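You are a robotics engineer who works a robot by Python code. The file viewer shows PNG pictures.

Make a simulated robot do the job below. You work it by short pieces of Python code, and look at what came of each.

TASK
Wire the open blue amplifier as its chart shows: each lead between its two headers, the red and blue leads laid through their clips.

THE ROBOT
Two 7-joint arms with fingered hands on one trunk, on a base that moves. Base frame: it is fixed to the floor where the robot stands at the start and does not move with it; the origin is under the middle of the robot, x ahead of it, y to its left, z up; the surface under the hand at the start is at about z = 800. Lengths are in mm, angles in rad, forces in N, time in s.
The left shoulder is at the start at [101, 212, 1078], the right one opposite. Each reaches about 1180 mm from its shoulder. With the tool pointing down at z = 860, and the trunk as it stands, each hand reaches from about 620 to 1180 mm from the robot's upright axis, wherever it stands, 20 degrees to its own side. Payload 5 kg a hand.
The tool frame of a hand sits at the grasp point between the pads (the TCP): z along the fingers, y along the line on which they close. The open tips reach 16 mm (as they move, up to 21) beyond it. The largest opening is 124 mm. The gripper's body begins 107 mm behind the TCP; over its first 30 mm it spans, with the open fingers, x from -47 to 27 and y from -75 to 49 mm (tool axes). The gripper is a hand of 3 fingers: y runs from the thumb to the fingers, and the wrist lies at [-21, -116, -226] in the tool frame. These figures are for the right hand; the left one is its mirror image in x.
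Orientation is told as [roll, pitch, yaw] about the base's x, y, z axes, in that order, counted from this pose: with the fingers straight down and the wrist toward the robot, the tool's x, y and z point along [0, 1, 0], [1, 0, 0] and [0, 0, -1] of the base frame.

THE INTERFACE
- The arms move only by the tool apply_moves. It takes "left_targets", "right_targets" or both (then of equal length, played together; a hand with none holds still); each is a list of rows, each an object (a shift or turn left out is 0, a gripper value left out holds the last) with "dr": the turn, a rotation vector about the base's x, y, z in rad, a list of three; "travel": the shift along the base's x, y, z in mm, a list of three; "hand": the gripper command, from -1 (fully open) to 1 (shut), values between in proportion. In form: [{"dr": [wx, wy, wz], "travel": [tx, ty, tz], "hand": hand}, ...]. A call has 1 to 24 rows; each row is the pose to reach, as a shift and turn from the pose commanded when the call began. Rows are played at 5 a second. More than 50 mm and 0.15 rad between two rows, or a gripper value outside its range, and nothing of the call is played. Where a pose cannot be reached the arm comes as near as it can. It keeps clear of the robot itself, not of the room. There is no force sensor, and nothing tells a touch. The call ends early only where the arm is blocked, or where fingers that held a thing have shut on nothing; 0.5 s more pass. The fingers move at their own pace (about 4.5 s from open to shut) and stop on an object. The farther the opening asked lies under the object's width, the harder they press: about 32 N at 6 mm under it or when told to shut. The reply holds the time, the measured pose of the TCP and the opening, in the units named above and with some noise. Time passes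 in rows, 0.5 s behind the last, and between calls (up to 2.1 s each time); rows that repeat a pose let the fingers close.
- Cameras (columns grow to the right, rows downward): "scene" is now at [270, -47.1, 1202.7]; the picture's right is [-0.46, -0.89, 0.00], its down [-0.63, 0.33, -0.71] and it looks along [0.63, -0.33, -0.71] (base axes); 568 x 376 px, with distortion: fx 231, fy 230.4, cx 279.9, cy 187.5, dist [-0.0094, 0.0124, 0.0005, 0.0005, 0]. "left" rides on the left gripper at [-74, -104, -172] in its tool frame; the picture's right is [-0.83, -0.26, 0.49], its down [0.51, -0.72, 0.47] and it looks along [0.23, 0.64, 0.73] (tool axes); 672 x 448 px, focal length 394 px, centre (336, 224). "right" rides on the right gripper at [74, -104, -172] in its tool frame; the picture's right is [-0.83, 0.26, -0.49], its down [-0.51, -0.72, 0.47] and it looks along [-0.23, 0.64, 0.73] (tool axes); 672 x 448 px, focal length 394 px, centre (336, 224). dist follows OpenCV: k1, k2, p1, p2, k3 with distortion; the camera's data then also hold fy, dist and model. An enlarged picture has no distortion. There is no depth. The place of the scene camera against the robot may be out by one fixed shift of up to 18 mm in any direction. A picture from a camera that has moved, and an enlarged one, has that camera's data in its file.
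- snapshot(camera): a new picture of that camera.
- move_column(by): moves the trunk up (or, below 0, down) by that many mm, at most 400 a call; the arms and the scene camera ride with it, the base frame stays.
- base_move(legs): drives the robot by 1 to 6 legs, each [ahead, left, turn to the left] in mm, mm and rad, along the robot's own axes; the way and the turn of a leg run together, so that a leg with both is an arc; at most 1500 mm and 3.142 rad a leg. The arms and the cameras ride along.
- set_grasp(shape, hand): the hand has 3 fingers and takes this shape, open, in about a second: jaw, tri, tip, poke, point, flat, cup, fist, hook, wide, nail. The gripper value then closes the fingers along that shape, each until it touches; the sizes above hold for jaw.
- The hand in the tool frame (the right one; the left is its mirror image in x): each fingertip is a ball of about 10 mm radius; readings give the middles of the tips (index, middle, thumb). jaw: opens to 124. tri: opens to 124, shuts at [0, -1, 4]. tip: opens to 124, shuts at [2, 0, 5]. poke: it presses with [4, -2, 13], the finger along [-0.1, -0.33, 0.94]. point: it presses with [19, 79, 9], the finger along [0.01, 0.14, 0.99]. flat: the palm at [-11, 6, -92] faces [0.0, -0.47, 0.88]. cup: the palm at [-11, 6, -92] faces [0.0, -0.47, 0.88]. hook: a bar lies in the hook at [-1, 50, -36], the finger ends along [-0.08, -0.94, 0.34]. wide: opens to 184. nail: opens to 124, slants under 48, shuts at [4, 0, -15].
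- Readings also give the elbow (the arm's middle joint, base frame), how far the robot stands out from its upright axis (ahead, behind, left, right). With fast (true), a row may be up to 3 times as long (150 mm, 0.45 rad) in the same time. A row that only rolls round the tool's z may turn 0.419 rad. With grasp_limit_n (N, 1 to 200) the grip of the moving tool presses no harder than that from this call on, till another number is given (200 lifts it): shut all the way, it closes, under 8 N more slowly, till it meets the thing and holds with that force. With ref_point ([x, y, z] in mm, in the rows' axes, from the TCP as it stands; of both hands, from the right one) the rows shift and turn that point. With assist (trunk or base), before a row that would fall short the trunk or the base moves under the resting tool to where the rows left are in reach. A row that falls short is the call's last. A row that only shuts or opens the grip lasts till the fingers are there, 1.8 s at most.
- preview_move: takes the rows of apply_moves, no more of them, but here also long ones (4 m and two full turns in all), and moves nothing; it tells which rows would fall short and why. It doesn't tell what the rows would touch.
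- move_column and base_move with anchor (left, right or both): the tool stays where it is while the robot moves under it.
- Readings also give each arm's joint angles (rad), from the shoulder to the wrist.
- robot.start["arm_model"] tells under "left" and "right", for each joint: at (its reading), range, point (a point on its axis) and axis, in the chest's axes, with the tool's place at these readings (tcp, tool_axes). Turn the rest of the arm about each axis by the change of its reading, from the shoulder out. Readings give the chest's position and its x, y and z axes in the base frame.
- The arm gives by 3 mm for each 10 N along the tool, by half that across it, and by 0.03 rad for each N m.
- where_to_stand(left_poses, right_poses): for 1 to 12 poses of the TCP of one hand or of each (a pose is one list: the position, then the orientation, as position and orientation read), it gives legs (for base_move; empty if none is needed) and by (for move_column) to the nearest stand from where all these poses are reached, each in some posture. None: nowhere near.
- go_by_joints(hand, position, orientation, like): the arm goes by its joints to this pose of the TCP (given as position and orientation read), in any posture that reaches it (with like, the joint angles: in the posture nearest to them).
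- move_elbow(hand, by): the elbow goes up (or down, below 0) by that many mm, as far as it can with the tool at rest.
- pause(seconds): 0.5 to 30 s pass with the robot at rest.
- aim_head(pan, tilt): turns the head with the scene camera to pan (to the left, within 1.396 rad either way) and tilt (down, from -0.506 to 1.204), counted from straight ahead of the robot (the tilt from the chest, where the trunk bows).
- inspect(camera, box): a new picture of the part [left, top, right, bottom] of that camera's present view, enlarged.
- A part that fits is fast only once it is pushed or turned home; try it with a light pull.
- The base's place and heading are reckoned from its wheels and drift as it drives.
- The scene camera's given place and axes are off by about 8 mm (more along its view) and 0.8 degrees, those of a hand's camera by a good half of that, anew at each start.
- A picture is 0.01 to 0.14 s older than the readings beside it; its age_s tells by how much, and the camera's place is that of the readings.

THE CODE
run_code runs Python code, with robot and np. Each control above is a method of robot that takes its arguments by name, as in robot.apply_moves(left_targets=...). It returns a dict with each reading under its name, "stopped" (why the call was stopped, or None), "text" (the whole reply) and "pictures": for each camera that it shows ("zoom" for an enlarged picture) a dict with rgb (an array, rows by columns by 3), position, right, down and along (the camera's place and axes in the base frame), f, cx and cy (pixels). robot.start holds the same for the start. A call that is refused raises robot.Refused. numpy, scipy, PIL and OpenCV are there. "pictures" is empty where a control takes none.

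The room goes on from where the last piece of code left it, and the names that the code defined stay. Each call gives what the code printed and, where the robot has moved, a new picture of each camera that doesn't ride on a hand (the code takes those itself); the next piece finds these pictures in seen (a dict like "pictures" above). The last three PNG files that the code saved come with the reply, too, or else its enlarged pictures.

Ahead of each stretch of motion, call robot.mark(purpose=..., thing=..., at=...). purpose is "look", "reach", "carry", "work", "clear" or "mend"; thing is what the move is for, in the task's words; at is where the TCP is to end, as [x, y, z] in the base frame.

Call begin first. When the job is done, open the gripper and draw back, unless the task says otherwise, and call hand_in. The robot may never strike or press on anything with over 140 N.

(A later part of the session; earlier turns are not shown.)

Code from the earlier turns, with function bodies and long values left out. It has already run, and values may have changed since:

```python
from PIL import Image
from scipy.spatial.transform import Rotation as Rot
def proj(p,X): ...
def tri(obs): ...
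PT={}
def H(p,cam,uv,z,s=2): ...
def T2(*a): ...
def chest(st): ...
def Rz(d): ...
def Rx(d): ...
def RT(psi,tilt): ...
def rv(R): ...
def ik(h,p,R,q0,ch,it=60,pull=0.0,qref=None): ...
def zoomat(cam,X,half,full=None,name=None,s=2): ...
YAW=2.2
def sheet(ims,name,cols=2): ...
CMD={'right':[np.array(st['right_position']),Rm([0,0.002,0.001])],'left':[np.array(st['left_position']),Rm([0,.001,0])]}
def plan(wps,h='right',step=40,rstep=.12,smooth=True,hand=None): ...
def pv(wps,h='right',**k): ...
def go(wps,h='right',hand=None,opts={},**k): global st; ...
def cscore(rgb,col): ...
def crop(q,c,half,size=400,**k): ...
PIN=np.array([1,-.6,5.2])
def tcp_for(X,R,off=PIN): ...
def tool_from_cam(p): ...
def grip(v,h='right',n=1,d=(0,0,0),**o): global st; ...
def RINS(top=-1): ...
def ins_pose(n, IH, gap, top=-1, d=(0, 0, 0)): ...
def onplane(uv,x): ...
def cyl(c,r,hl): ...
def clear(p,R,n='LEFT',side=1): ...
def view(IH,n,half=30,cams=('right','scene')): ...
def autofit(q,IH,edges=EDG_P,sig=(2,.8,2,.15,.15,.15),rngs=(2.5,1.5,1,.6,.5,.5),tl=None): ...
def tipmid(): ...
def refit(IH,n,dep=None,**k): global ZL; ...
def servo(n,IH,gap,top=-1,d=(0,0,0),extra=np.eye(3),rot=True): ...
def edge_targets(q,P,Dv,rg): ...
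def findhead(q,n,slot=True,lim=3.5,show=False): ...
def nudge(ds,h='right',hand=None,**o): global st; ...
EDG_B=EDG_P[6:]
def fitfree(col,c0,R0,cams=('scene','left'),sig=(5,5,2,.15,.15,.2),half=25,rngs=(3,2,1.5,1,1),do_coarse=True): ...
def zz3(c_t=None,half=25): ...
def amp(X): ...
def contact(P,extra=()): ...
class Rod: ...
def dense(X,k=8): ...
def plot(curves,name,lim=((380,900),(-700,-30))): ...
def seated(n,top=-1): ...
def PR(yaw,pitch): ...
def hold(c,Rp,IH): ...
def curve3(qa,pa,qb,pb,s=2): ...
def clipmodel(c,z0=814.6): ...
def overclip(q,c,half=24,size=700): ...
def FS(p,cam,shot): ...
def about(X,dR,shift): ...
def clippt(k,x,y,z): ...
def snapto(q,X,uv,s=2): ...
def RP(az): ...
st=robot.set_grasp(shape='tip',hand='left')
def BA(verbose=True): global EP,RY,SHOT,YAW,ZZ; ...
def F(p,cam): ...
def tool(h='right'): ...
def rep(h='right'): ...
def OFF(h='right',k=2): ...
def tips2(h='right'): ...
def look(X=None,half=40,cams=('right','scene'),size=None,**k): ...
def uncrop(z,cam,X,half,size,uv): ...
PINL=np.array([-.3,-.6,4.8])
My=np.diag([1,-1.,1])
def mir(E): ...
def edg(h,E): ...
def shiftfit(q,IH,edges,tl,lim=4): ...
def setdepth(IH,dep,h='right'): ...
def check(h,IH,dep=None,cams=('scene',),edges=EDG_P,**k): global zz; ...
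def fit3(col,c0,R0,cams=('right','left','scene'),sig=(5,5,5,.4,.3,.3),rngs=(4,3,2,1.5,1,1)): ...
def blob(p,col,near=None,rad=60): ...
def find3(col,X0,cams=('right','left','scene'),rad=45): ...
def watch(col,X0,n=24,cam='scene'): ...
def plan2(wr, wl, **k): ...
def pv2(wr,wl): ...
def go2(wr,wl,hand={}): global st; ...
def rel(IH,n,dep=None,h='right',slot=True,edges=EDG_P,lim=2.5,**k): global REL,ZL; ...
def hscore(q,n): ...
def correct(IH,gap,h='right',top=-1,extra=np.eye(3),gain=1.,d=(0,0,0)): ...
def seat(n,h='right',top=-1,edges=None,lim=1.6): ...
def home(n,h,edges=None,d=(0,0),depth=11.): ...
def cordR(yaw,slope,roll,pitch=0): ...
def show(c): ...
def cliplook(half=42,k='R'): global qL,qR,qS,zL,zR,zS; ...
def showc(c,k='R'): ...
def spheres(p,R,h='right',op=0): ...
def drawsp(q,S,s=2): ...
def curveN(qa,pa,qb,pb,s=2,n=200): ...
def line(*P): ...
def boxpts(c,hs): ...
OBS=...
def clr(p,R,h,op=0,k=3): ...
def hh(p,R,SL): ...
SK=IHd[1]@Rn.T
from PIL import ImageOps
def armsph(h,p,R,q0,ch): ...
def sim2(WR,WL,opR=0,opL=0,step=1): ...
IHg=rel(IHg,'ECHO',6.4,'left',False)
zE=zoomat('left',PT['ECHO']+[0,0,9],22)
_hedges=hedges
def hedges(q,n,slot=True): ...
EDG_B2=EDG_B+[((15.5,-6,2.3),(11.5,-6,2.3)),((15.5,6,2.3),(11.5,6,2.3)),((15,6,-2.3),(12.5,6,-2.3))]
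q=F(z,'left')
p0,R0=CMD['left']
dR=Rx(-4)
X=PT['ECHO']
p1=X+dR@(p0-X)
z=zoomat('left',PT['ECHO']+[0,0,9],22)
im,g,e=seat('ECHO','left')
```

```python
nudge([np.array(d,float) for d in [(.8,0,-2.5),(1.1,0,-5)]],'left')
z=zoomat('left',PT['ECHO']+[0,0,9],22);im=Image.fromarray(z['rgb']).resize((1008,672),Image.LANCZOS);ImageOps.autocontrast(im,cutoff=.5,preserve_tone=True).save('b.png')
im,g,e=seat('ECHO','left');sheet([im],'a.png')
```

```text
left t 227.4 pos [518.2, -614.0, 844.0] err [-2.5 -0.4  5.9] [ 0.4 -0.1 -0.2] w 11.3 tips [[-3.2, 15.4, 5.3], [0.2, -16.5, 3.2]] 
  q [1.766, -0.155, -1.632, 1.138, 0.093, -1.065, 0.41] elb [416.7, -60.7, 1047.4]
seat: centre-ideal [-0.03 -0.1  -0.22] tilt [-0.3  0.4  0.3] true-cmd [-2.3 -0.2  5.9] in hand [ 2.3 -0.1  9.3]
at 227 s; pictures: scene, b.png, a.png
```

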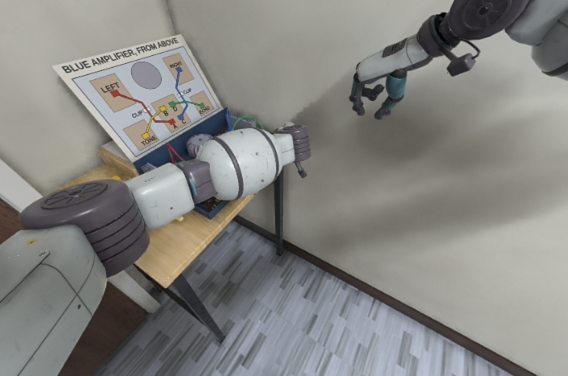

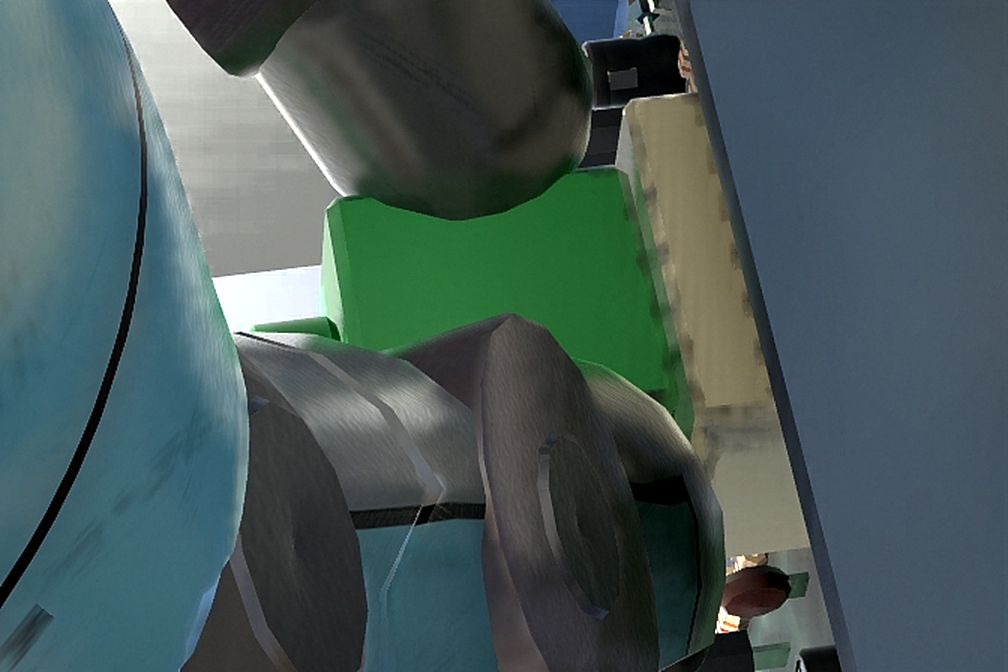

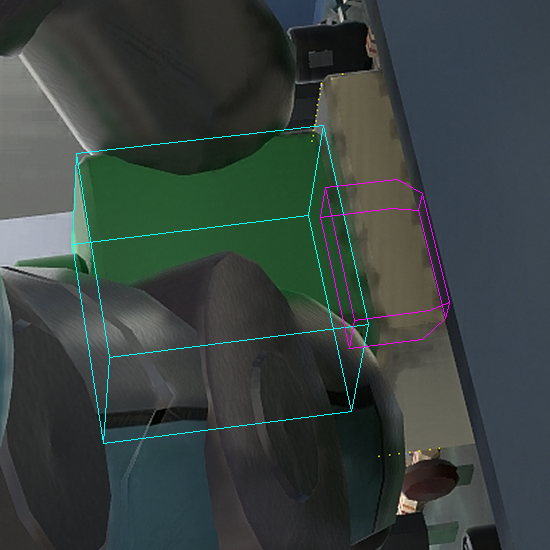

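```python
nudge([np.array(d,float) for d in [(-1.4,0,4),(-2.8,0,8.7)]],'left')
im,g,e=seat('ECHO','left');sheet([im],'a.png')
```

```text
left t 228.0 pos [519.3, -612.3, 846.4] err [ 0.9  0.6 -1. ] [ 0.4  0.  -0.2] w 11.4 tips [[-3.2, 15.4, 5.3], [-0.8, -16.3, 2.3]] 
  q [1.77, -0.152, -1.628, 1.145, 0.099, -1.072, 0.403] elb [419.5, -59.1, 1051.9]
seat: centre-ideal [-0.01 -0.02 -0.09] tilt [-1.3  0.6  0.2] true-cmd [ 0.6  0.1 -1.6] in hand [ 1.4 -0.   9.8]
at 228 s; pictures: scene, a.png
```

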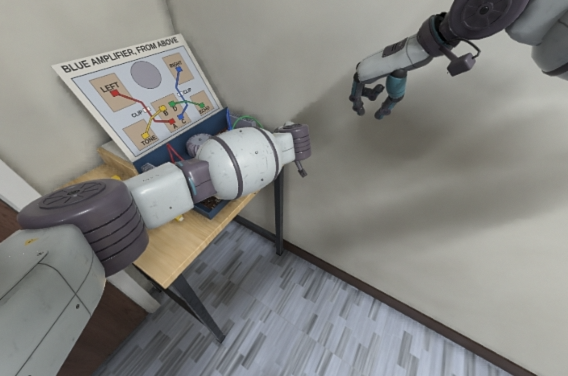

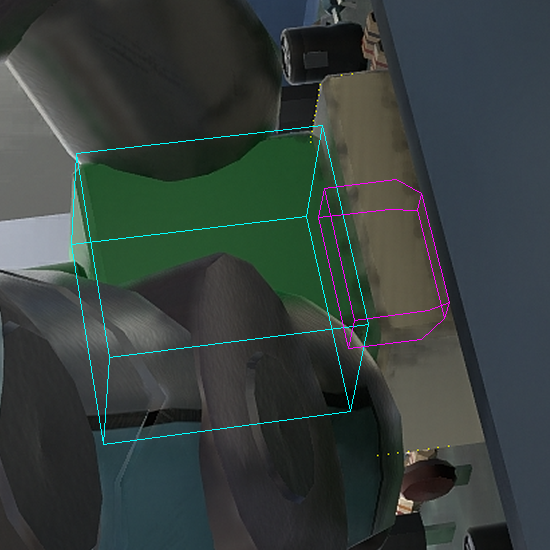

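```python
robot.mark(purpose='clear',thing='green lead plug in header ECHO',at=[465,-595,900])
grip(.55,'left',1,np.array((.6,0,-2.)))
p0,R0=CMD['left']
OBS['gh']=(line(PT['D']+[0,0,25],(585,-505,915),(575,-550,955),(545,-595,925),PT['ECHO']+[0,0,25]),2)
Rpk=RT(YAW-90,-42);yN=np.array([551.2,-215.5,811.9]);pk=tcp_for(yN,Rpk,PINL)
W=[(p0+[-30,0,24],None,14),(np.array([455,-580,915.]),RT(YAW-90,48),30),(np.array([470,-400,945.]),RT(YAW-90,12),45),(pk+[-8,-20,90],RT(YAW-90,-32),45),(pk+[2,6,55],Rpk,25)]
for p,R in plan(W,'left')[::2]: print(p.round(),clr(p,R,'left',8,2))
pv(W,'left')
```

```text
left t 228.7 pos [519.5, -612.0, 846.2] err [0.3 0.9 0.3] [ 0.3  0.  -0. ] w 14.5 tips [[-1.6, 16.9, 5.4], [-1.0, -18.1, 4.5]] 
  q [1.768, -0.152, -1.628, 1.145, 0.096, -1.068, 0.405] elb [416.4, -55.0, 1049.6]
[ 516. -613.  848.] [(15, 'gh', 0), (16, 'wall', 9)]
[ 495. -613.  865.] [(21, 'wall', 8), (28, 'gh', 8)]
[ 467. -591.  899.] [(50, 'wall', 8), (56, 'gh', 0)]
[ 458. -539.  922.] [(74, 'wall', 8), (75, 'bluC', 8)]
[ 464. -471.  933.] [(70, 'redA', 8), (75, 'bluC', 0)]
[ 471. -405.  943.] [(74, 'redA', 0), (91, 'pA', 0)]
[ 493. -351.  933.] [(82, 'redA', 1), (87, 'wall', 8)]
[ 517. -300.  921.] [(85, 'wall', 8), (105, 'redA', 5)]
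[ 541. -249.  908.] [(90, 'redL', 4), (91, 'wall', 0)]
[ 555. -215.  877.] [(84, 'redL', 4), (86, 'wall', 0)]
20 every row is in reach
left fingertips at the last pose, as now bent (base frame): [[553.0, -228.0, 868.0], [613.0, -206.0, 915.0], [553.0, -191.0, 868.0]]
at 229 s; pictures: scene
```

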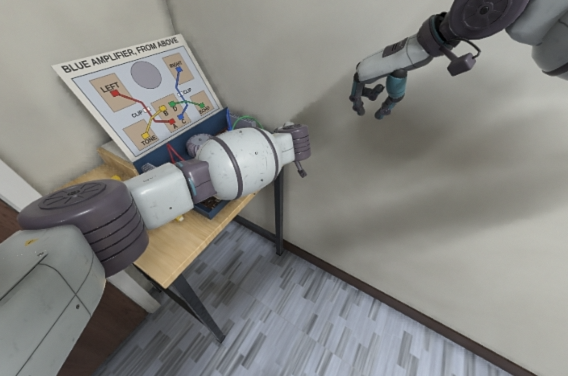

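```python
W=[(p0+[-30,0,24],None,12),(np.array([455,-580,915.]),RT(YAW-90,48),30),(np.array([470,-400,945.]),RT(YAW-90,18),45),(np.array([530,-190,925.]),RT(YAW-90,-12),45)]
robot.mark(purpose='reach',thing='yellow lead plug',at=[530,-190,925])
go(W,'left')
zS=zoomat('scene',np.array([680,-230,820.]),150,name='a.png')
zL=zoomat('left',np.array([590,-240,820.]),110,name='b.png')
zR=zoomat('right',np.array([570,-470,880.]),160,name='c.png')
```

```text
left t 232.8 pos [531.7, -192.0, 926.5] err [ 1.7 -1.4  0.6] [-0.3 -0.1 -0.2] w 28.7 tips [[-2.4, 24.1, 5.6], [-0.9, -24.8, 4.5]] 
  q [1.578, 0.737, -1.016, 1.859, 1.478, -1.204, -0.016] elb [518.3, 349.7, 1033.3]
at 233 s; pictures: scene, a.png, b.png, c.png
```

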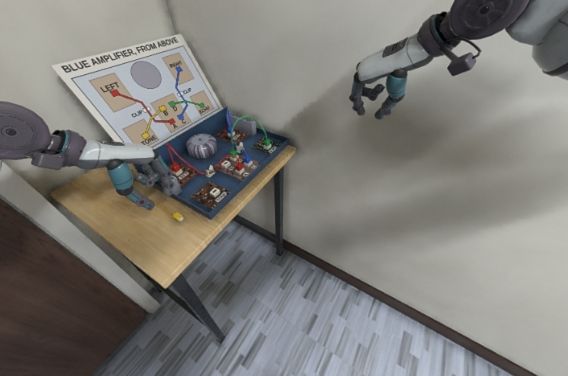

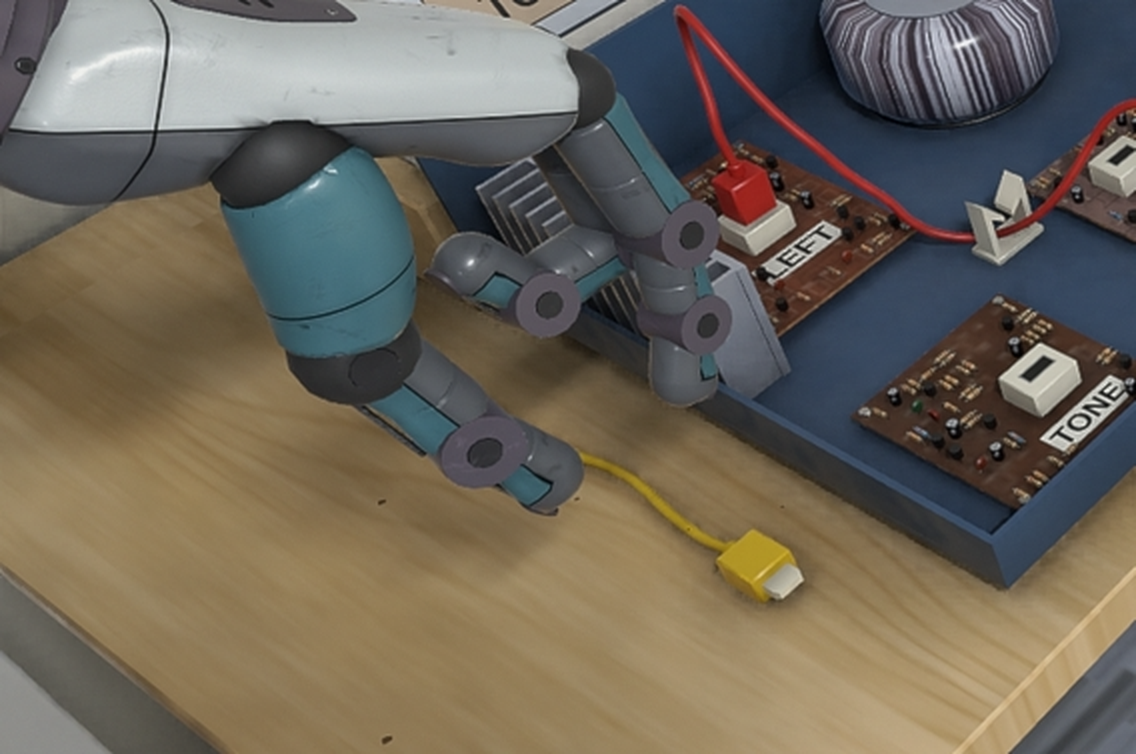

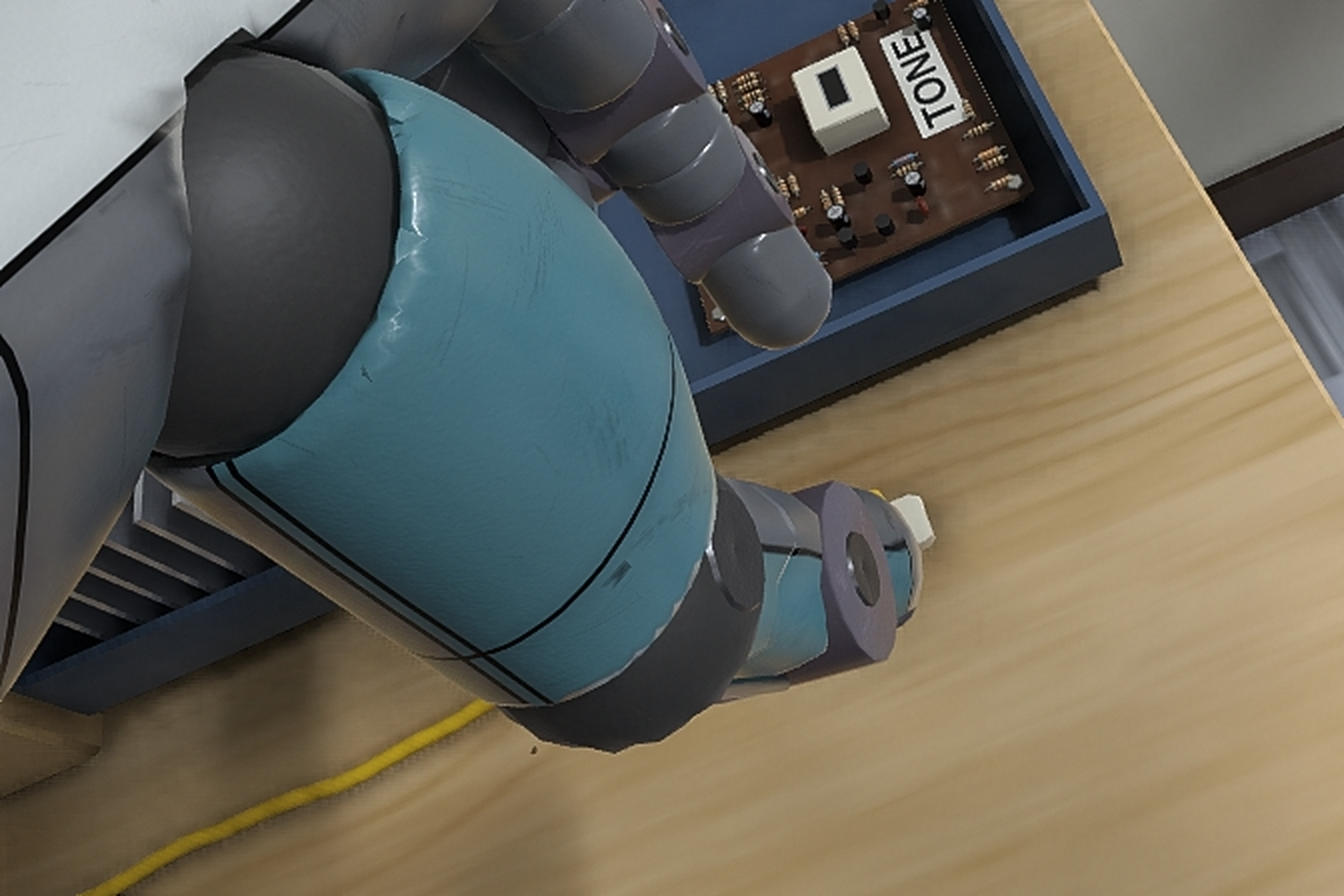

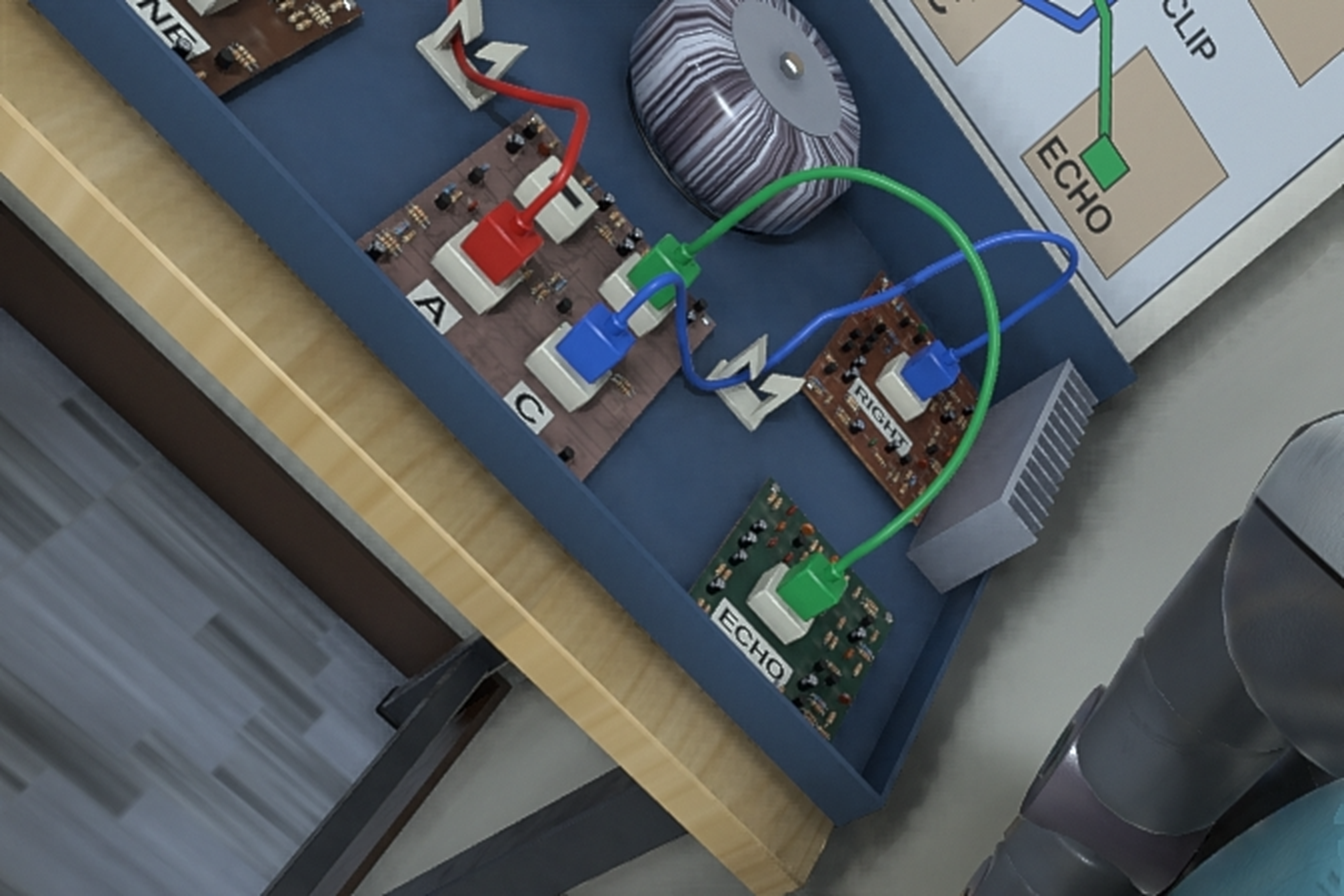

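```python
Xc,e=T2((zS,'scene',(992,541),2),(zL,'left',(1106,208),2));print('corner top',Xc,e)
print('corner bottom',T2((zS,'scene',(1006,587),2),(zL,'left',(1122,265),2)))
for uv in [(697,398),(280,578),(22,693)]: print('wall',H(zL,'left',uv,Xc[2]))
print('heatsink',H(zL,'left',(136,524),869),H(zS,'scene',(476,188),869))
print('tongue',T2((zS,'scene',(792,590),2),(zL,'left',(927,517),2)))
zS2=zoomat('scene',np.array([560,-490,885.]),110,name='a.png');zL2=zoomat('left',np.array([560,-490,885.]),110,name='b.png')
```

```text
corner top [ 466.017 -260.498  834.048] [0.04, 0.04]
corner bottom (array([ 466.339, -259.76 ,  807.53 ]), [0.02, 0.02])
wall [ 574.612 -253.701  834.048]
wall [ 689.638 -250.075  834.048]
wall [ 763.742 -246.759  834.048]
heatsink [ 703.497 -257.158  869.   ] [ 745.926 -256.162  869.   ]
tongue (array([ 533.605, -216.75 ,  804.15 ]), [0.7, 0.7])
at 233 s; pictures: a.png, b.png
```

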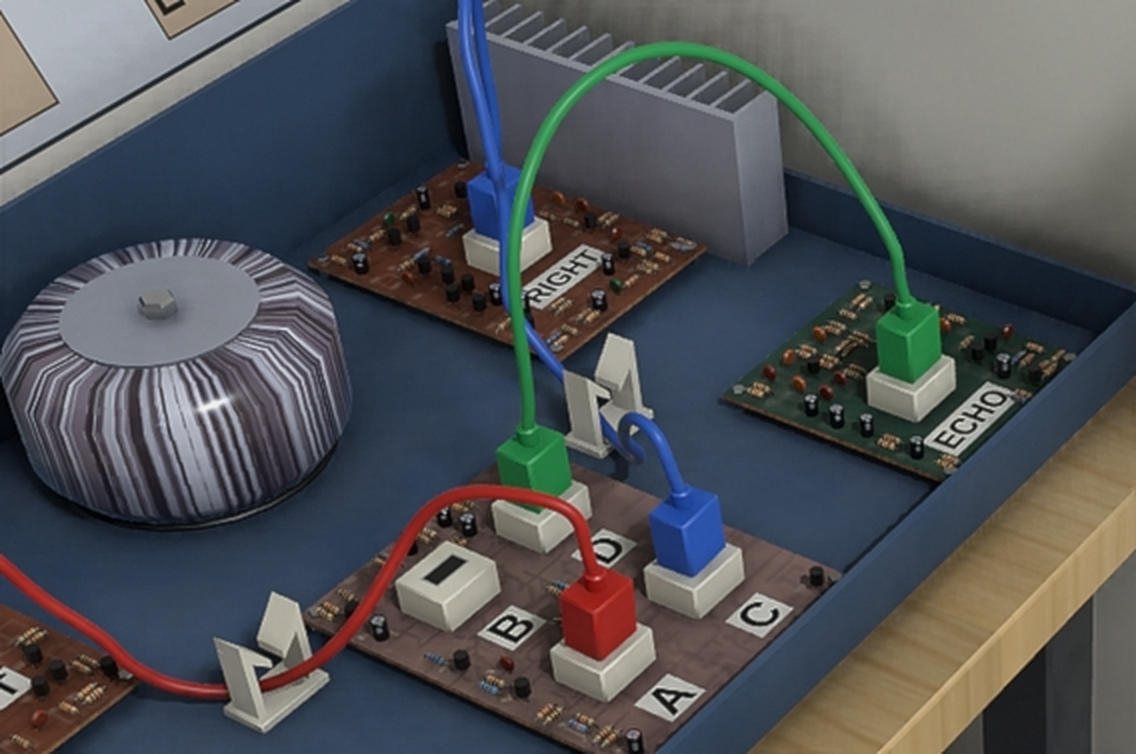

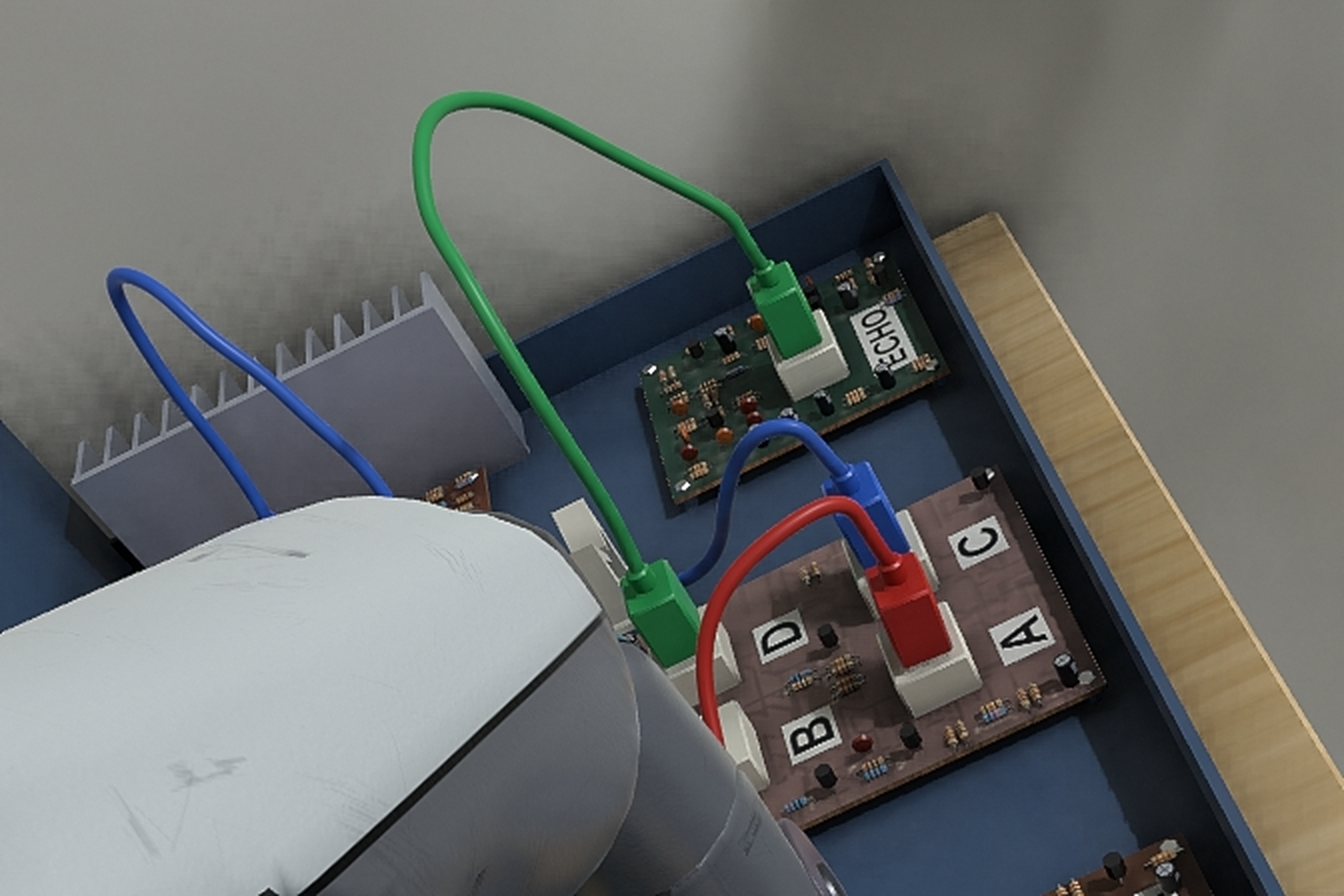

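```python
qS,qR,qL=F(zS2,'scene'),F(zR,'right'),F(zL2,'left')
redA=curveN(qS,[(594,578),(588,545),(578,518),(555,503),(520,495),(480,492),(450,498),(425,517),(402,550),(382,585),(358,618),(335,648),(308,668),(285,678)],qR,[(522,220),(540,200),(560,180),(573,160),(580,135),(583,116),(578,106),(560,102),(530,96),(500,87),(478,78),(466,65),(458,50),(457,38)])
grn=curveN(qS,[(528,432),(524,370),(516,300),(517,230),(532,160),(565,105),(615,63),(680,48),(750,72),(820,135),(870,205),(895,250),(903,303)],qL,[(638,572),(615,520),(570,445),(520,370),(470,290),(432,215),(420,150),(440,108),(490,100),(580,133),(670,180),(730,215),(764,266)])
print(redA[::6].round(),grn[::6].round())
OBS['redA']=(redA,2);OBS['gh']=(grn,2)
OBS['lwall']=(np.concatenate([np.linspace((466,-258,z),(764,-247.5,z),100) for z in (834,826,818,810)]),0)
OBS['sink']=(np.concatenate([np.linspace((618,-260+dy,z),(746,-256+dy,z),40) for z in (869,860,850,840) for dy in (0,-8,-16,-26)]),0)
ch=chest(st)
for h,psi,tls in [('left',YAW-90,(-45,-38,-32,-26,-20,0)),('right',YAW+90,(30,36,42))]:
    for tl in tls:
        R=RT(psi,tl);p=tcp_for(yN,R,PIN);q,e,m,P=ik(h,p,R,st['left_joint angles'] if h=='left' else [2,.4,-1.7,.9,2.1,-1.3,-1.8],ch)
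        print(h,tl,clr(p,R,h,-5),clr(p,R,h,8),round(e,3),round(m,2),q.round(2))
def mirIH(IH): M=np.diag([-1,1,1.]);return M@IH[0],M@IH[1]@My
for h,psi,tls in [('right',2,(-45,-38,8,16,24)),('left',2,(-30,8,16,24,32)),('left',-88,(-35,-25,25,40)),('right',92,(-30,-15,20))]:
    for tl in tls:
        for g in ((0,.8) if psi==2 else (0,)):
            w=g*rv(SK)*([1,1,1] if h=='right' else [1,-1,-1]);Rk=Rot.from_rotvec(w).as_matrix()@RT(psi,tl).T@RINS();IH=(np.array([0,1,5.])+3.5*Rk[:,0],Rk)
            p,R=ins_pose('B',IH,-8);q,e,m,P=ik(h,p,R,st['left_joint angles'] if h=='left' else [2,.6,-1.7,1.4,1.5,-1.,0],ch)
            print('B',h,psi,tl,g,clr(p,R,h,-6),clr(p+[0,0,20],R,h,-6,2),round(e,3),round(m,2))
```

```text
[[ 519. -448.  857.]
 [ 518. -448.  868.]
 [ 520. -448.  877.]
 [ 527. -446.  881.]
 [ 537. -443.  881.]
 [ 548. -438.  881.]
 [ 554. -432.  880.]
 [ 562. -429.  872.]
 [ 567. -423.  862.]
 [ 570. -415.  853.]
 [ 574. -407.  844.]
 [ 576. -398.  838.]
 [ 580. -390.  836.]
 [ 589. -388.  829.]] [[ 585. -493.  854.]
 [ 583. -494.  876.]
 [ 583. -496.  900.]
 [ 585. -503.  919.]
 [ 587. -515.  935.]
 [ 588. -532.  945.]
 [ 580. -547.  953.]
 [ 581. -576.  945.]
 [ 571. -594.  932.]
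 [ 556. -607.  909.]
 [ 541. -612.  887.]
 [ 532. -612.  874.]
 [ 529. -611.  856.]]
left -45 [(-12, 'lwall', 5), (-5, 'sink', 4), (79, 'redL', 4)] [(-12, 'lwall', 5), (-5, 'sink', 4), (79, 'redL', 4)] 0.0 0.72 [ 1.45  0.56 -1.    1.33  1.94 -1.29 -0.3 ]
left -38 [(-8, 'lwall', 5), (-2, 'sink', 5), (80, 'wall', 0)] [(-9, 'lwall', 1), (-2, 'sink', 5), (79, 'wall', 0)] 0.0 0.77 [ 1.46  0.59 -1.01  1.41  1.84 -1.23 -0.28]
left -32 [(-4, 'lwall', 5), (0, 'sink', 5), (79, 'wall', 0)] [(-9, 'lwall', 1), (0, 'sink', 5), (78, 'wall', 0)] 0.0 0.81 [ 1.46  0.61 -1.02  1.48  1.75 -1.2  -0.25]
left -26 [(-4, 'lwall', 1), (5, 'sink', 5), (78, 'wall', 1)] [(-8, 'lwall', 1), (5, 'sink', 5), (78, 'wall', 1)] 0.0 0.84 [ 1.47  0.63 -1.03  1.55  1.66 -1.16 -0.23]
left -20 [(-3, 'lwall', 1), (12, 'sink', 5), (76, 'wall', 1)] [(-8, 'lwall', 1), (12, 'sink', 5), (76, 'wall', 1)] 0.0 0.88 [ 1.47  0.65 -1.05  1.62  1.55 -1.13 -0.19]
left 0 [(-3, 'lwall', 1), (34, 'sink', 5), (69, 'wall', 1)] [(-8, 'lwall', 1), (34, 'sink', 5), (69, 'wall', 1)] 0.0 0.69 [ 1.5   0.69 -1.12  1.83  1.17 -1.07 -0.05]
right 30 [(-2, 'lwall', 9), (11, 'sink', 11), (14, 'redL', 13)] [(-7, 'lwall', 9), (11, 'sink', 11), (14, 'redL', 13)] 0.0 0.37 [ 1.93  0.17 -1.77  0.9   2.33 -1.64 -1.26]
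right 36 [(-3, 'lwall', 9), (3, 'redL', 13), (4, 'sink', 11)] [(-7, 'lwall', 9), (3, 'redL', 13), (4, 'sink', 11)] 0.0 0.25 [ 1.91  0.1  -1.78  0.75  2.35 -1.76 -1.26]
right 42 [(-4, 'lwall', 9), (-2, 'redL', 13), (-2, 'sink', 11)] [(-8, 'lwall', 9), (-2, 'redL', 13), (-2, 'sink', 11)] 0.001 0.12 [ 1.89  0.01 -1.8   0.58  2.37 -1.88 -1.26]
B right 2 -45 0 [(-3, 'redA', 9), (15, 'pA', 9), (17, 'clips', 1)] [(-11, 'redA', 8), (27, 'pA', 8)] 0.0 0.62
B right 2 -45 0.8 [(2, 'redA', 9), (14, 'pA', 9), (23, 'clips', 1)] [(-8, 'redA', 9), (24, 'pA', 9)] 0.0 0.65
B right 2 -38 0 [(-6, 'redA', 9), (16, 'pA', 9), (21, 'clips', 1)] [(-10, 'redA', 8), (28, 'pA', 8)] 0.0 0.66
B right 2 -38 0.8 [(1, 'redA', 9), (14, 'pA', 9), (27, 'clips', 1)] [(-10, 'redA', 9), (25, 'pA', 8)] 0.0 0.69
B right 2 8 0 [(1, 'redA', 9), (11, 'gh', 6), (18, 'pA', 9)] [(2, 'redA', 8), (13, 'gh', 6)] 0.0 0.94
B right 2 8 0.8 [(-7, 'redA', 9), (9, 'gh', 6), (16, 'pA', 9)] [(-3, 'redA', 8), (12, 'gh', 6)] 0.001 0.88
B right 2 16 0 [(-1, 'gh', 4), (6, 'redA', 9), (17, 'pA', 9)] [(3, 'redA', 8), (7, 'gh', 6)] 0.0 1.01
B right 2 16 0.8 [(-4, 'gh', 4), (-3, 'redA', 9), (16, 'pA', 9)] [(-2, 'redA', 8), (5, 'gh', 6)] 0.0 0.93
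B right 2 24 0 [(-15, 'gh', 4), (10, 'redA', 9), (16, 'bluC', 9)] [(1, 'gh', 6), (5, 'redA', 8)] 0.0 1.02
B right 2 24 0.8 [(-19, 'gh', 4), (2, 'redA', 9), (16, 'pA', 9)] [(-3, 'gh', 4), (0, 'redA', 8)] 0.0 0.99
B left 2 -30 0 [(-8, 'redA', 9), (16, 'pA', 9), (22, 'clips', 6)] [(-9, 'redA', 8), (28, 'pA', 8)] 0.001 0.57
B left 2 -30 0.8 [(-12, 'redA', 9), (15, 'pA', 9), (20, 'clips', 5)] [(-5, 'redA', 9), (27, 'pD', 8)] 0.0 0.4
B left 2 8 0 [(0, 'redA', 9), (18, 'pA', 9), (25, 'pD', 8)] [(2, 'redA', 8), (28, 'pD', 8)] 0.0 0.2
B left 2 8 0.8 [(7, 'redA', 9), (15, 'pA', 9), (18, 'bluC', 9)] [(7, 'redA', 9), (24, 'pD', 8)] 0.0 0.09
B left 2 16 0 [(4, 'redA', 9), (12, 'gh', 3), (18, 'pA', 9)] [(3, 'redA', 8), (24, 'gh', 3)] 0.0 0.16
B left 2 16 0.8 [(11, 'bluC', 10), (11, 'gh', 3), (12, 'redA', 9)] [(8, 'redA', 8), (22, 'bluC', 9)] 0.001 0.07
B left 2 24 0 [(-3, 'gh', 3), (9, 'redA', 9), (14, 'bluC', 10)] [(5, 'redA', 8), (11, 'gh', 3)] 0.0 0.14
B left 2 24 0.8 [(-5, 'gh', 3), (3, 'bluC', 10), (14, 'pA', 9)] [(9, 'redA', 8), (11, 'gh', 3)] 0.0 0.07
B left 2 32 0 [(-18, 'gh', 3), (7, 'bluC', 10), (13, 'redA', 9)] [(-1, 'gh', 3), (6, 'redA', 8)] 0.0 0.05
B left 2 32 0.8 [(-20, 'gh', 3), (-4, 'bluC', 10), (14, 'pA', 9)] [(-2, 'gh', 3), (11, 'redA', 8)] 0.288 0.0
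B left -88 -35 0 [(1, 'pD', 1), (6, 'gh', 1), (8, 'redA', 8)] [(6, 'redA', 8), (7, 'gh', 1)] 0.0 0.48
B left -88 -25 0 [(2, 'pD', 1), (3, 'gh', 2), (6, 'redA', 8)] [(4, 'gh', 1), (5, 'redA', 8)] 0.0 0.53
B left -88 25 0 [(-7, 'gh', 5), (-7, 'redA', 9), (0, 'pD', 1)] [(-1, 'gh', 5), (1, 'redA', 8)] 0.0 0.64
B left -88 40 0 [(-10, 'redA', 9), (-2, 'bluC', 2), (0, 'pD', 1)] [(-2, 'redA', 8), (5, 'gh', 5)] 0.001 0.63
B right 92 -30 0 [(-11, 'redA', 1), (3, 'pD', 8), (5, 'gh', 9)] [(-2, 'redA', 1), (5, 'gh', 9)] 0.0 0.78
B right 92 -15 0 [(-8, 'redA', 1), (0, 'gh', 9), (4, 'pD', 8)] [(2, 'gh', 9), (2, 'redA', 1)] 0.0 0.68
B right 92 20 0 [(3, 'redA', 1), (4, 'gh', 9), (4, 'pD', 8)] [(5, 'gh', 9), (6, 'redA', 0)] 0.024 0.04
at 233 s; pictures: none, as the robot has not moved
```

```python
Rpk=RT(YAW+90,34);ps=tcp_for(np.array([550.,-173,812.]),Rpk,PIN)
WR=[(np.array([330,-490,1030.]),RT(32,-8),45),(np.array([505,-260,960.]),RT(72,18),45),(ps+[0,0,48],Rpk,30)]
WL=[(np.array([570,-90,940.]),RT(YAW-90,-16)),(np.array([612,5,945.]),RT(YAW-90,-20)),(np.array([615,10,945.]),RT(YAW-90,-20))]
sim2(WR,WL,90,8,2);pv2(WR,WL)
```

```text
0 [ 211. -590. 1057.] [(286, 'wall', 0)] [ 533. -181.  926.] [(94, 'lwall', 0)] arms 435.0 ymin -633.0 m 0.33 0.65 e 0.001
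2 [ 268. -542. 1044.] [(241, 'wall', 0)] [ 551. -138.  933.] [(122, 'sink', 1)] arms 407.0 ymin -643.0 m 0.39 0.65 e 0.0
4 [ 326. -492. 1030.] [(194, 'redA', 0)] [569. -94. 939.] [(151, 'sink', 1)] arms 378.0 ymin -661.0 m 0.48 0.66 e 0.0
6 [ 376. -430. 1012.] [(163, 'redA', 0)] [581. -65. 941.] [(173, 'sink', 1)] arms 327.0 ymin -667.0 m 0.58 0.68 e 0.001
8 [ 424. -367.  992.] [(142, 'wall', 0)] [593. -39. 943.] [(195, 'sink', 1)] arms 274.0 ymin -653.0 m 0.67 0.7 e 0.001
10 [ 472. -303.  973.] [(126, 'lwall', 0)] [604. -13. 944.] [(219, 'sink', 1)] arms 221.0 ymin -619.0 m 0.56 0.71 e 0.001
12 [ 511. -249.  948.] [(102, 'wall', 8)] [612.   6. 945.] [(236, 'sink', 1)] arms 171.0 ymin -569.0 m 0.44 0.7 e 0.0
14 [ 531. -213.  909.] [(66, 'lwall', 8)] [614.   8. 945.] [(238, 'sink', 1)] arms 127.0 ymin -518.0 m 0.33 0.7 e 0.0
16 [ 550. -179.  871.] [(27, 'lwall', 8)] [615.  10. 945.] [(240, 'sink', 1)] arms 92.0 ymin -451.0 m 0.2 0.69 e 0.0
17 [ 554. -172.  864.] [(23, 'lwall', 8)] [615.  10. 945.] [(240, 'sink', 1)] arms 87.0 ymin -435.0 m 0.17 0.69 e 0.0
18 every row is in reach
left fingertips at the last pose, as now bent (base frame): [[612.0, -14.0, 941.0], [647.0, 15.0, 995.0], [613.0, 35.0, 942.0]]
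right fingertips at the last pose, as now bent (base frame): [[548.0, -151.0, 860.0], [595.0, -175.0, 904.0], [552.0, -193.0, 860.0]]
at 233 s; pictures: scene
```

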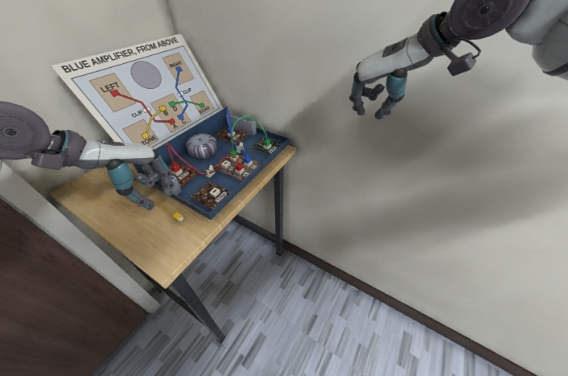

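```python
pv2(WR+[(ps,Rpk,30)],WL+[WL[-1]])
cY,RYl=fitfree('yel',np.array([550.5,-215.5,807.3]),Rz(180+YAW),('scene',),sig=(5,5,.01,.001,.001,.2))
robot.mark(purpose='reach',thing='yellow lead plug',at=list(map(float,ps)))
go2(WR,WL,hand={'right':-.75,'left':.42})
T=tips2();print(T)
zz=look(np.array([555,-215,845.]),65,('right','left','scene'),600,pts=list(T))
```

```text
19 every row is in reach
left fingertips at the last pose, as now bent (base frame): [[612.0, -14.0, 941.0], [647.0, 15.0, 995.0], [613.0, 35.0, 942.0]]
right fingertips at the last pose, as now bent (base frame): [[548.0, -151.0, 812.0], [595.0, -175.0, 856.0], [552.0, -193.0, 812.0]]
coarse [array([ 550.979, -215.875,  807.3  ])]
  fit yel 55 pts, med 0.06 x [ 0.56 -0.42 -0.  ] [0.  0.  0.8]
[ 550.404 -215.478  807.3  ] ypr [-177.443    0.001    0.004]
right t 236.9 pos [552.8, -169.2, 864.3] err [-0.8  3.2  0.1] [ 0.2  0.3 -0.2] w 110.6 tips [[0.6, 64.2, 5.4], [0.1, -65.2, 3.7]] 
  q [1.798, 0.134, -1.363, 0.934, 2.042, -1.831, -1.025] elb [267.5, -369.9, 1070.7]
left t 236.9 pos [614.3, 9.3, 944.9] err [-0.6  0.1 -0.4] [ 0.1 -0.1 -0.1] w 34.0 tips [[-0.7, 28.4, 5.2], [0.0, -28.8, 3.8]] 
  q [1.475, 1.051, -0.855, 1.763, 1.866, -1.318, -0.361] elb [471.0, 494.3, 1066.9]
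[[ 547.673 -104.886  859.51 ]
 [ 552.723 -234.199  860.126]]
at 237 s; pictures: scene, a.png, d.png
```

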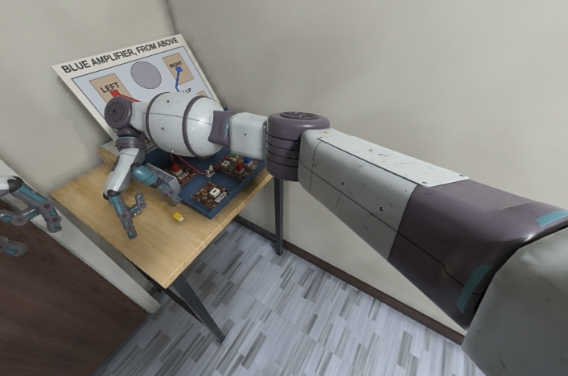

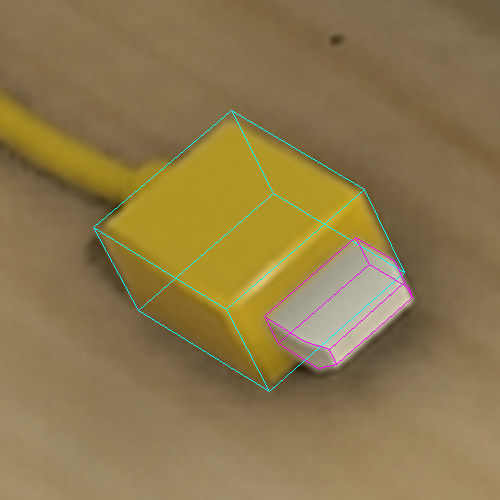

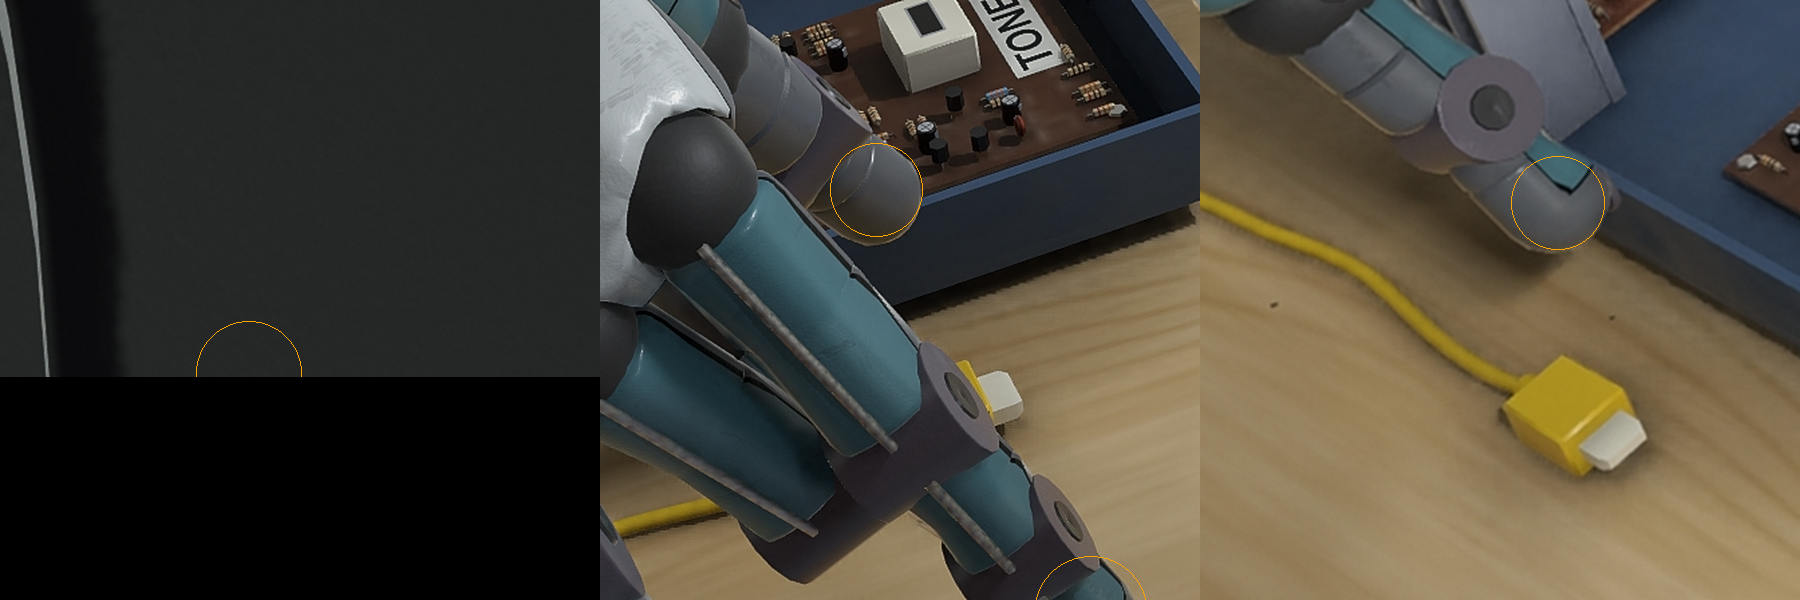

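```python
def uncrop(q,c,half,size,uv):
    u,v=proj(q,c);s=size/2/(half*q['f']/((c-q['position'])@q['along']));h=size//2
    return (int(u*s-h)+uv[0])/s,(int(v*s-h)+uv[1])/s
c=np.array([555,-215,845.]);qL,qS=F(zz[1],'left'),F(zz[2],'scene')
for n,a,b in [('IP disc',(238,93),(292,107)),('tip',(272,194),(357,203)),('tongue',(419,392),(430,451))]:
    print(n,tri([(qL,*uncrop(qL,c,65,600,a)),(qS,*uncrop(qS,c,65,600,b))]))
zS=zoomat('scene',np.array([590,-200,880.]),110,name='a.png');zL=zoomat('left',np.array([590,-200,880.]),110,name='b.png')
```

```text
IP disc (array([ 556.942, -232.024,  889.034]), [0.49, 0.49])
tip (array([ 553.738, -234.408,  859.317]), [0.02, 0.02])
tongue (array([ 531.943, -216.313,  806.466]), [0.17, 0.17])
at 237 s; pictures: a.png, b.png
```

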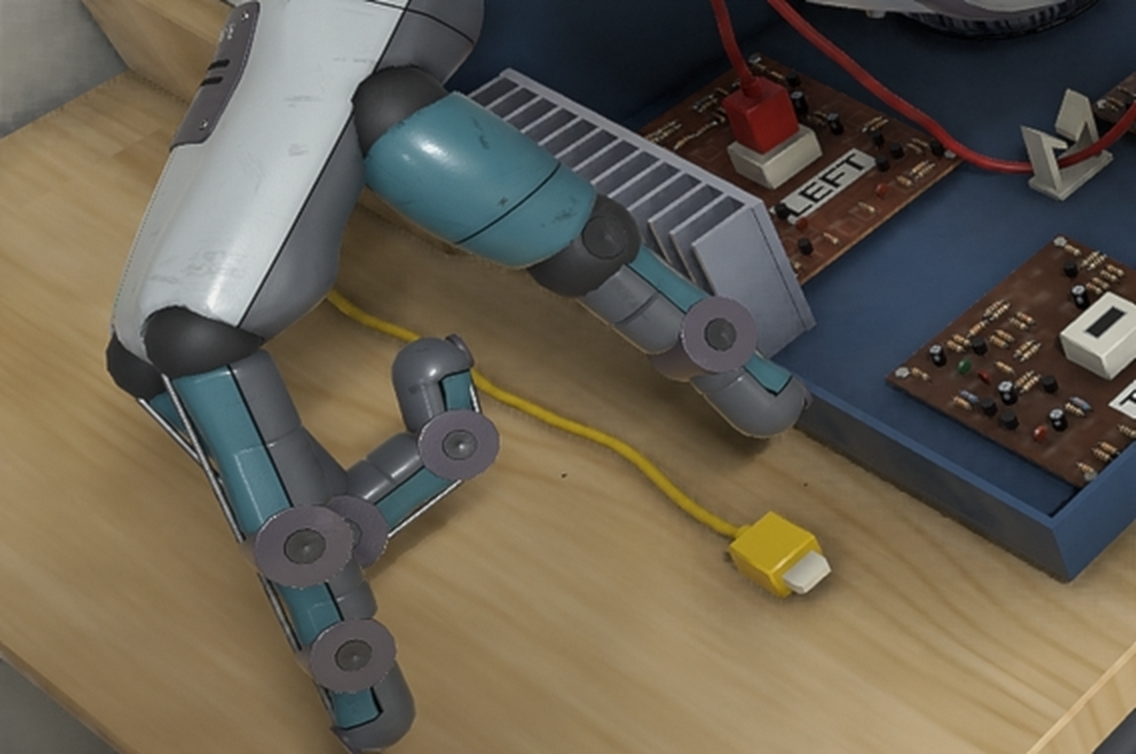

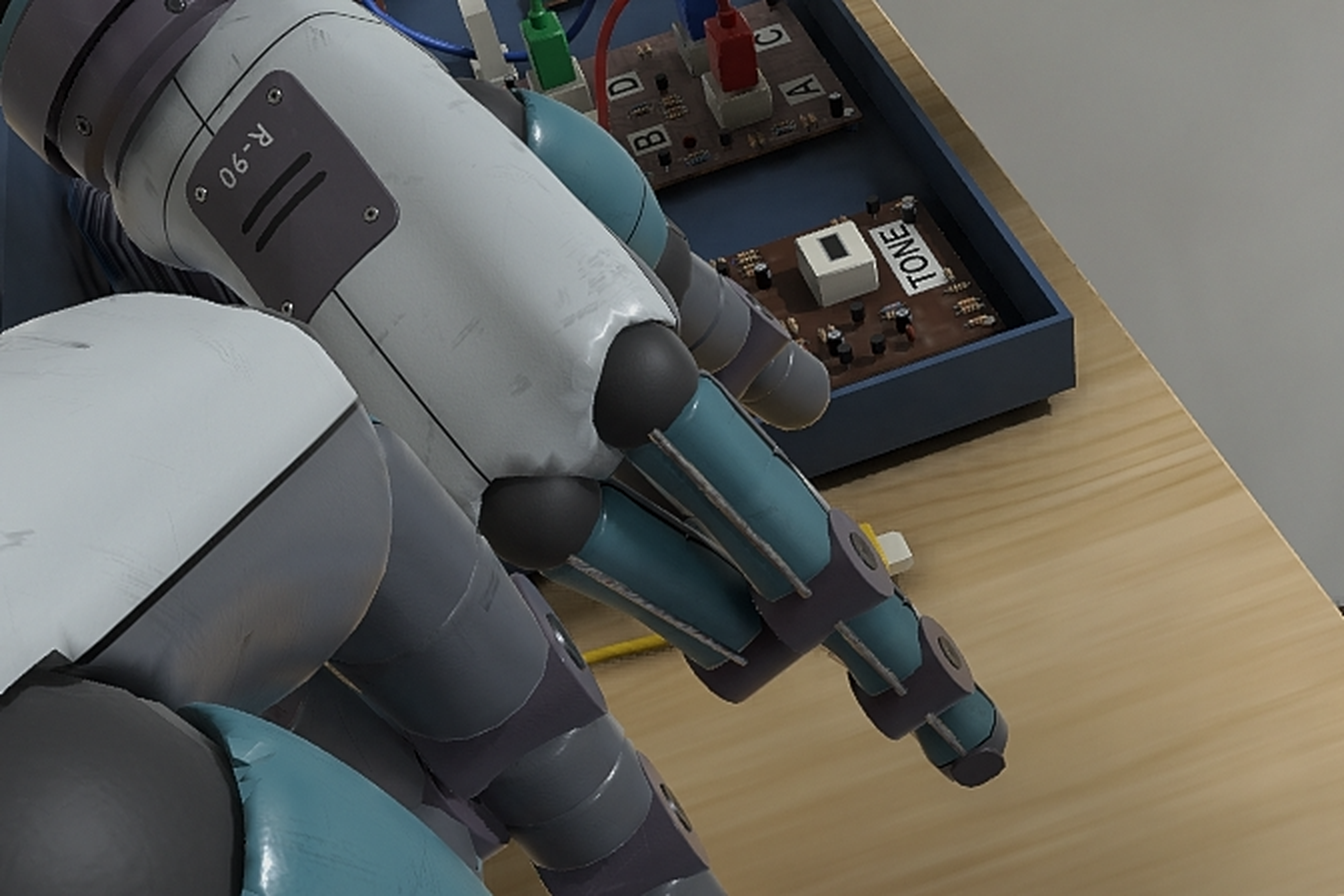

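```python
p0,R0=CMD['right']
go([(p0+[0,-4.2,-14],None,14),(p0+[0,-4.2,-36],None,12),(p0+[0,-4.2,-45.7],None,6)],'right',smooth=False)
T=tips2();print(T)
zz=look(np.array([552,-225,820.]),40,('left','scene'),600,pts=list(T))
```

```text
right t 238.4 pos [553.5, -176.5, 817.6] err [ 0.1  0.3 -0.8] [ 0.2  0.1 -0. ] w 110.6 tips [[0.6, 64.2, 5.4], [0.1, -65.2, 3.7]] 
  q [1.765, 0.115, -1.395, 0.866, 2.018, -1.808, -1.1] elb [271.0, -361.0, 1052.4]
[[ 548.575 -111.739  813.037]
 [ 553.868 -241.041  813.784]]
at 238 s; pictures: scene, d.png
```

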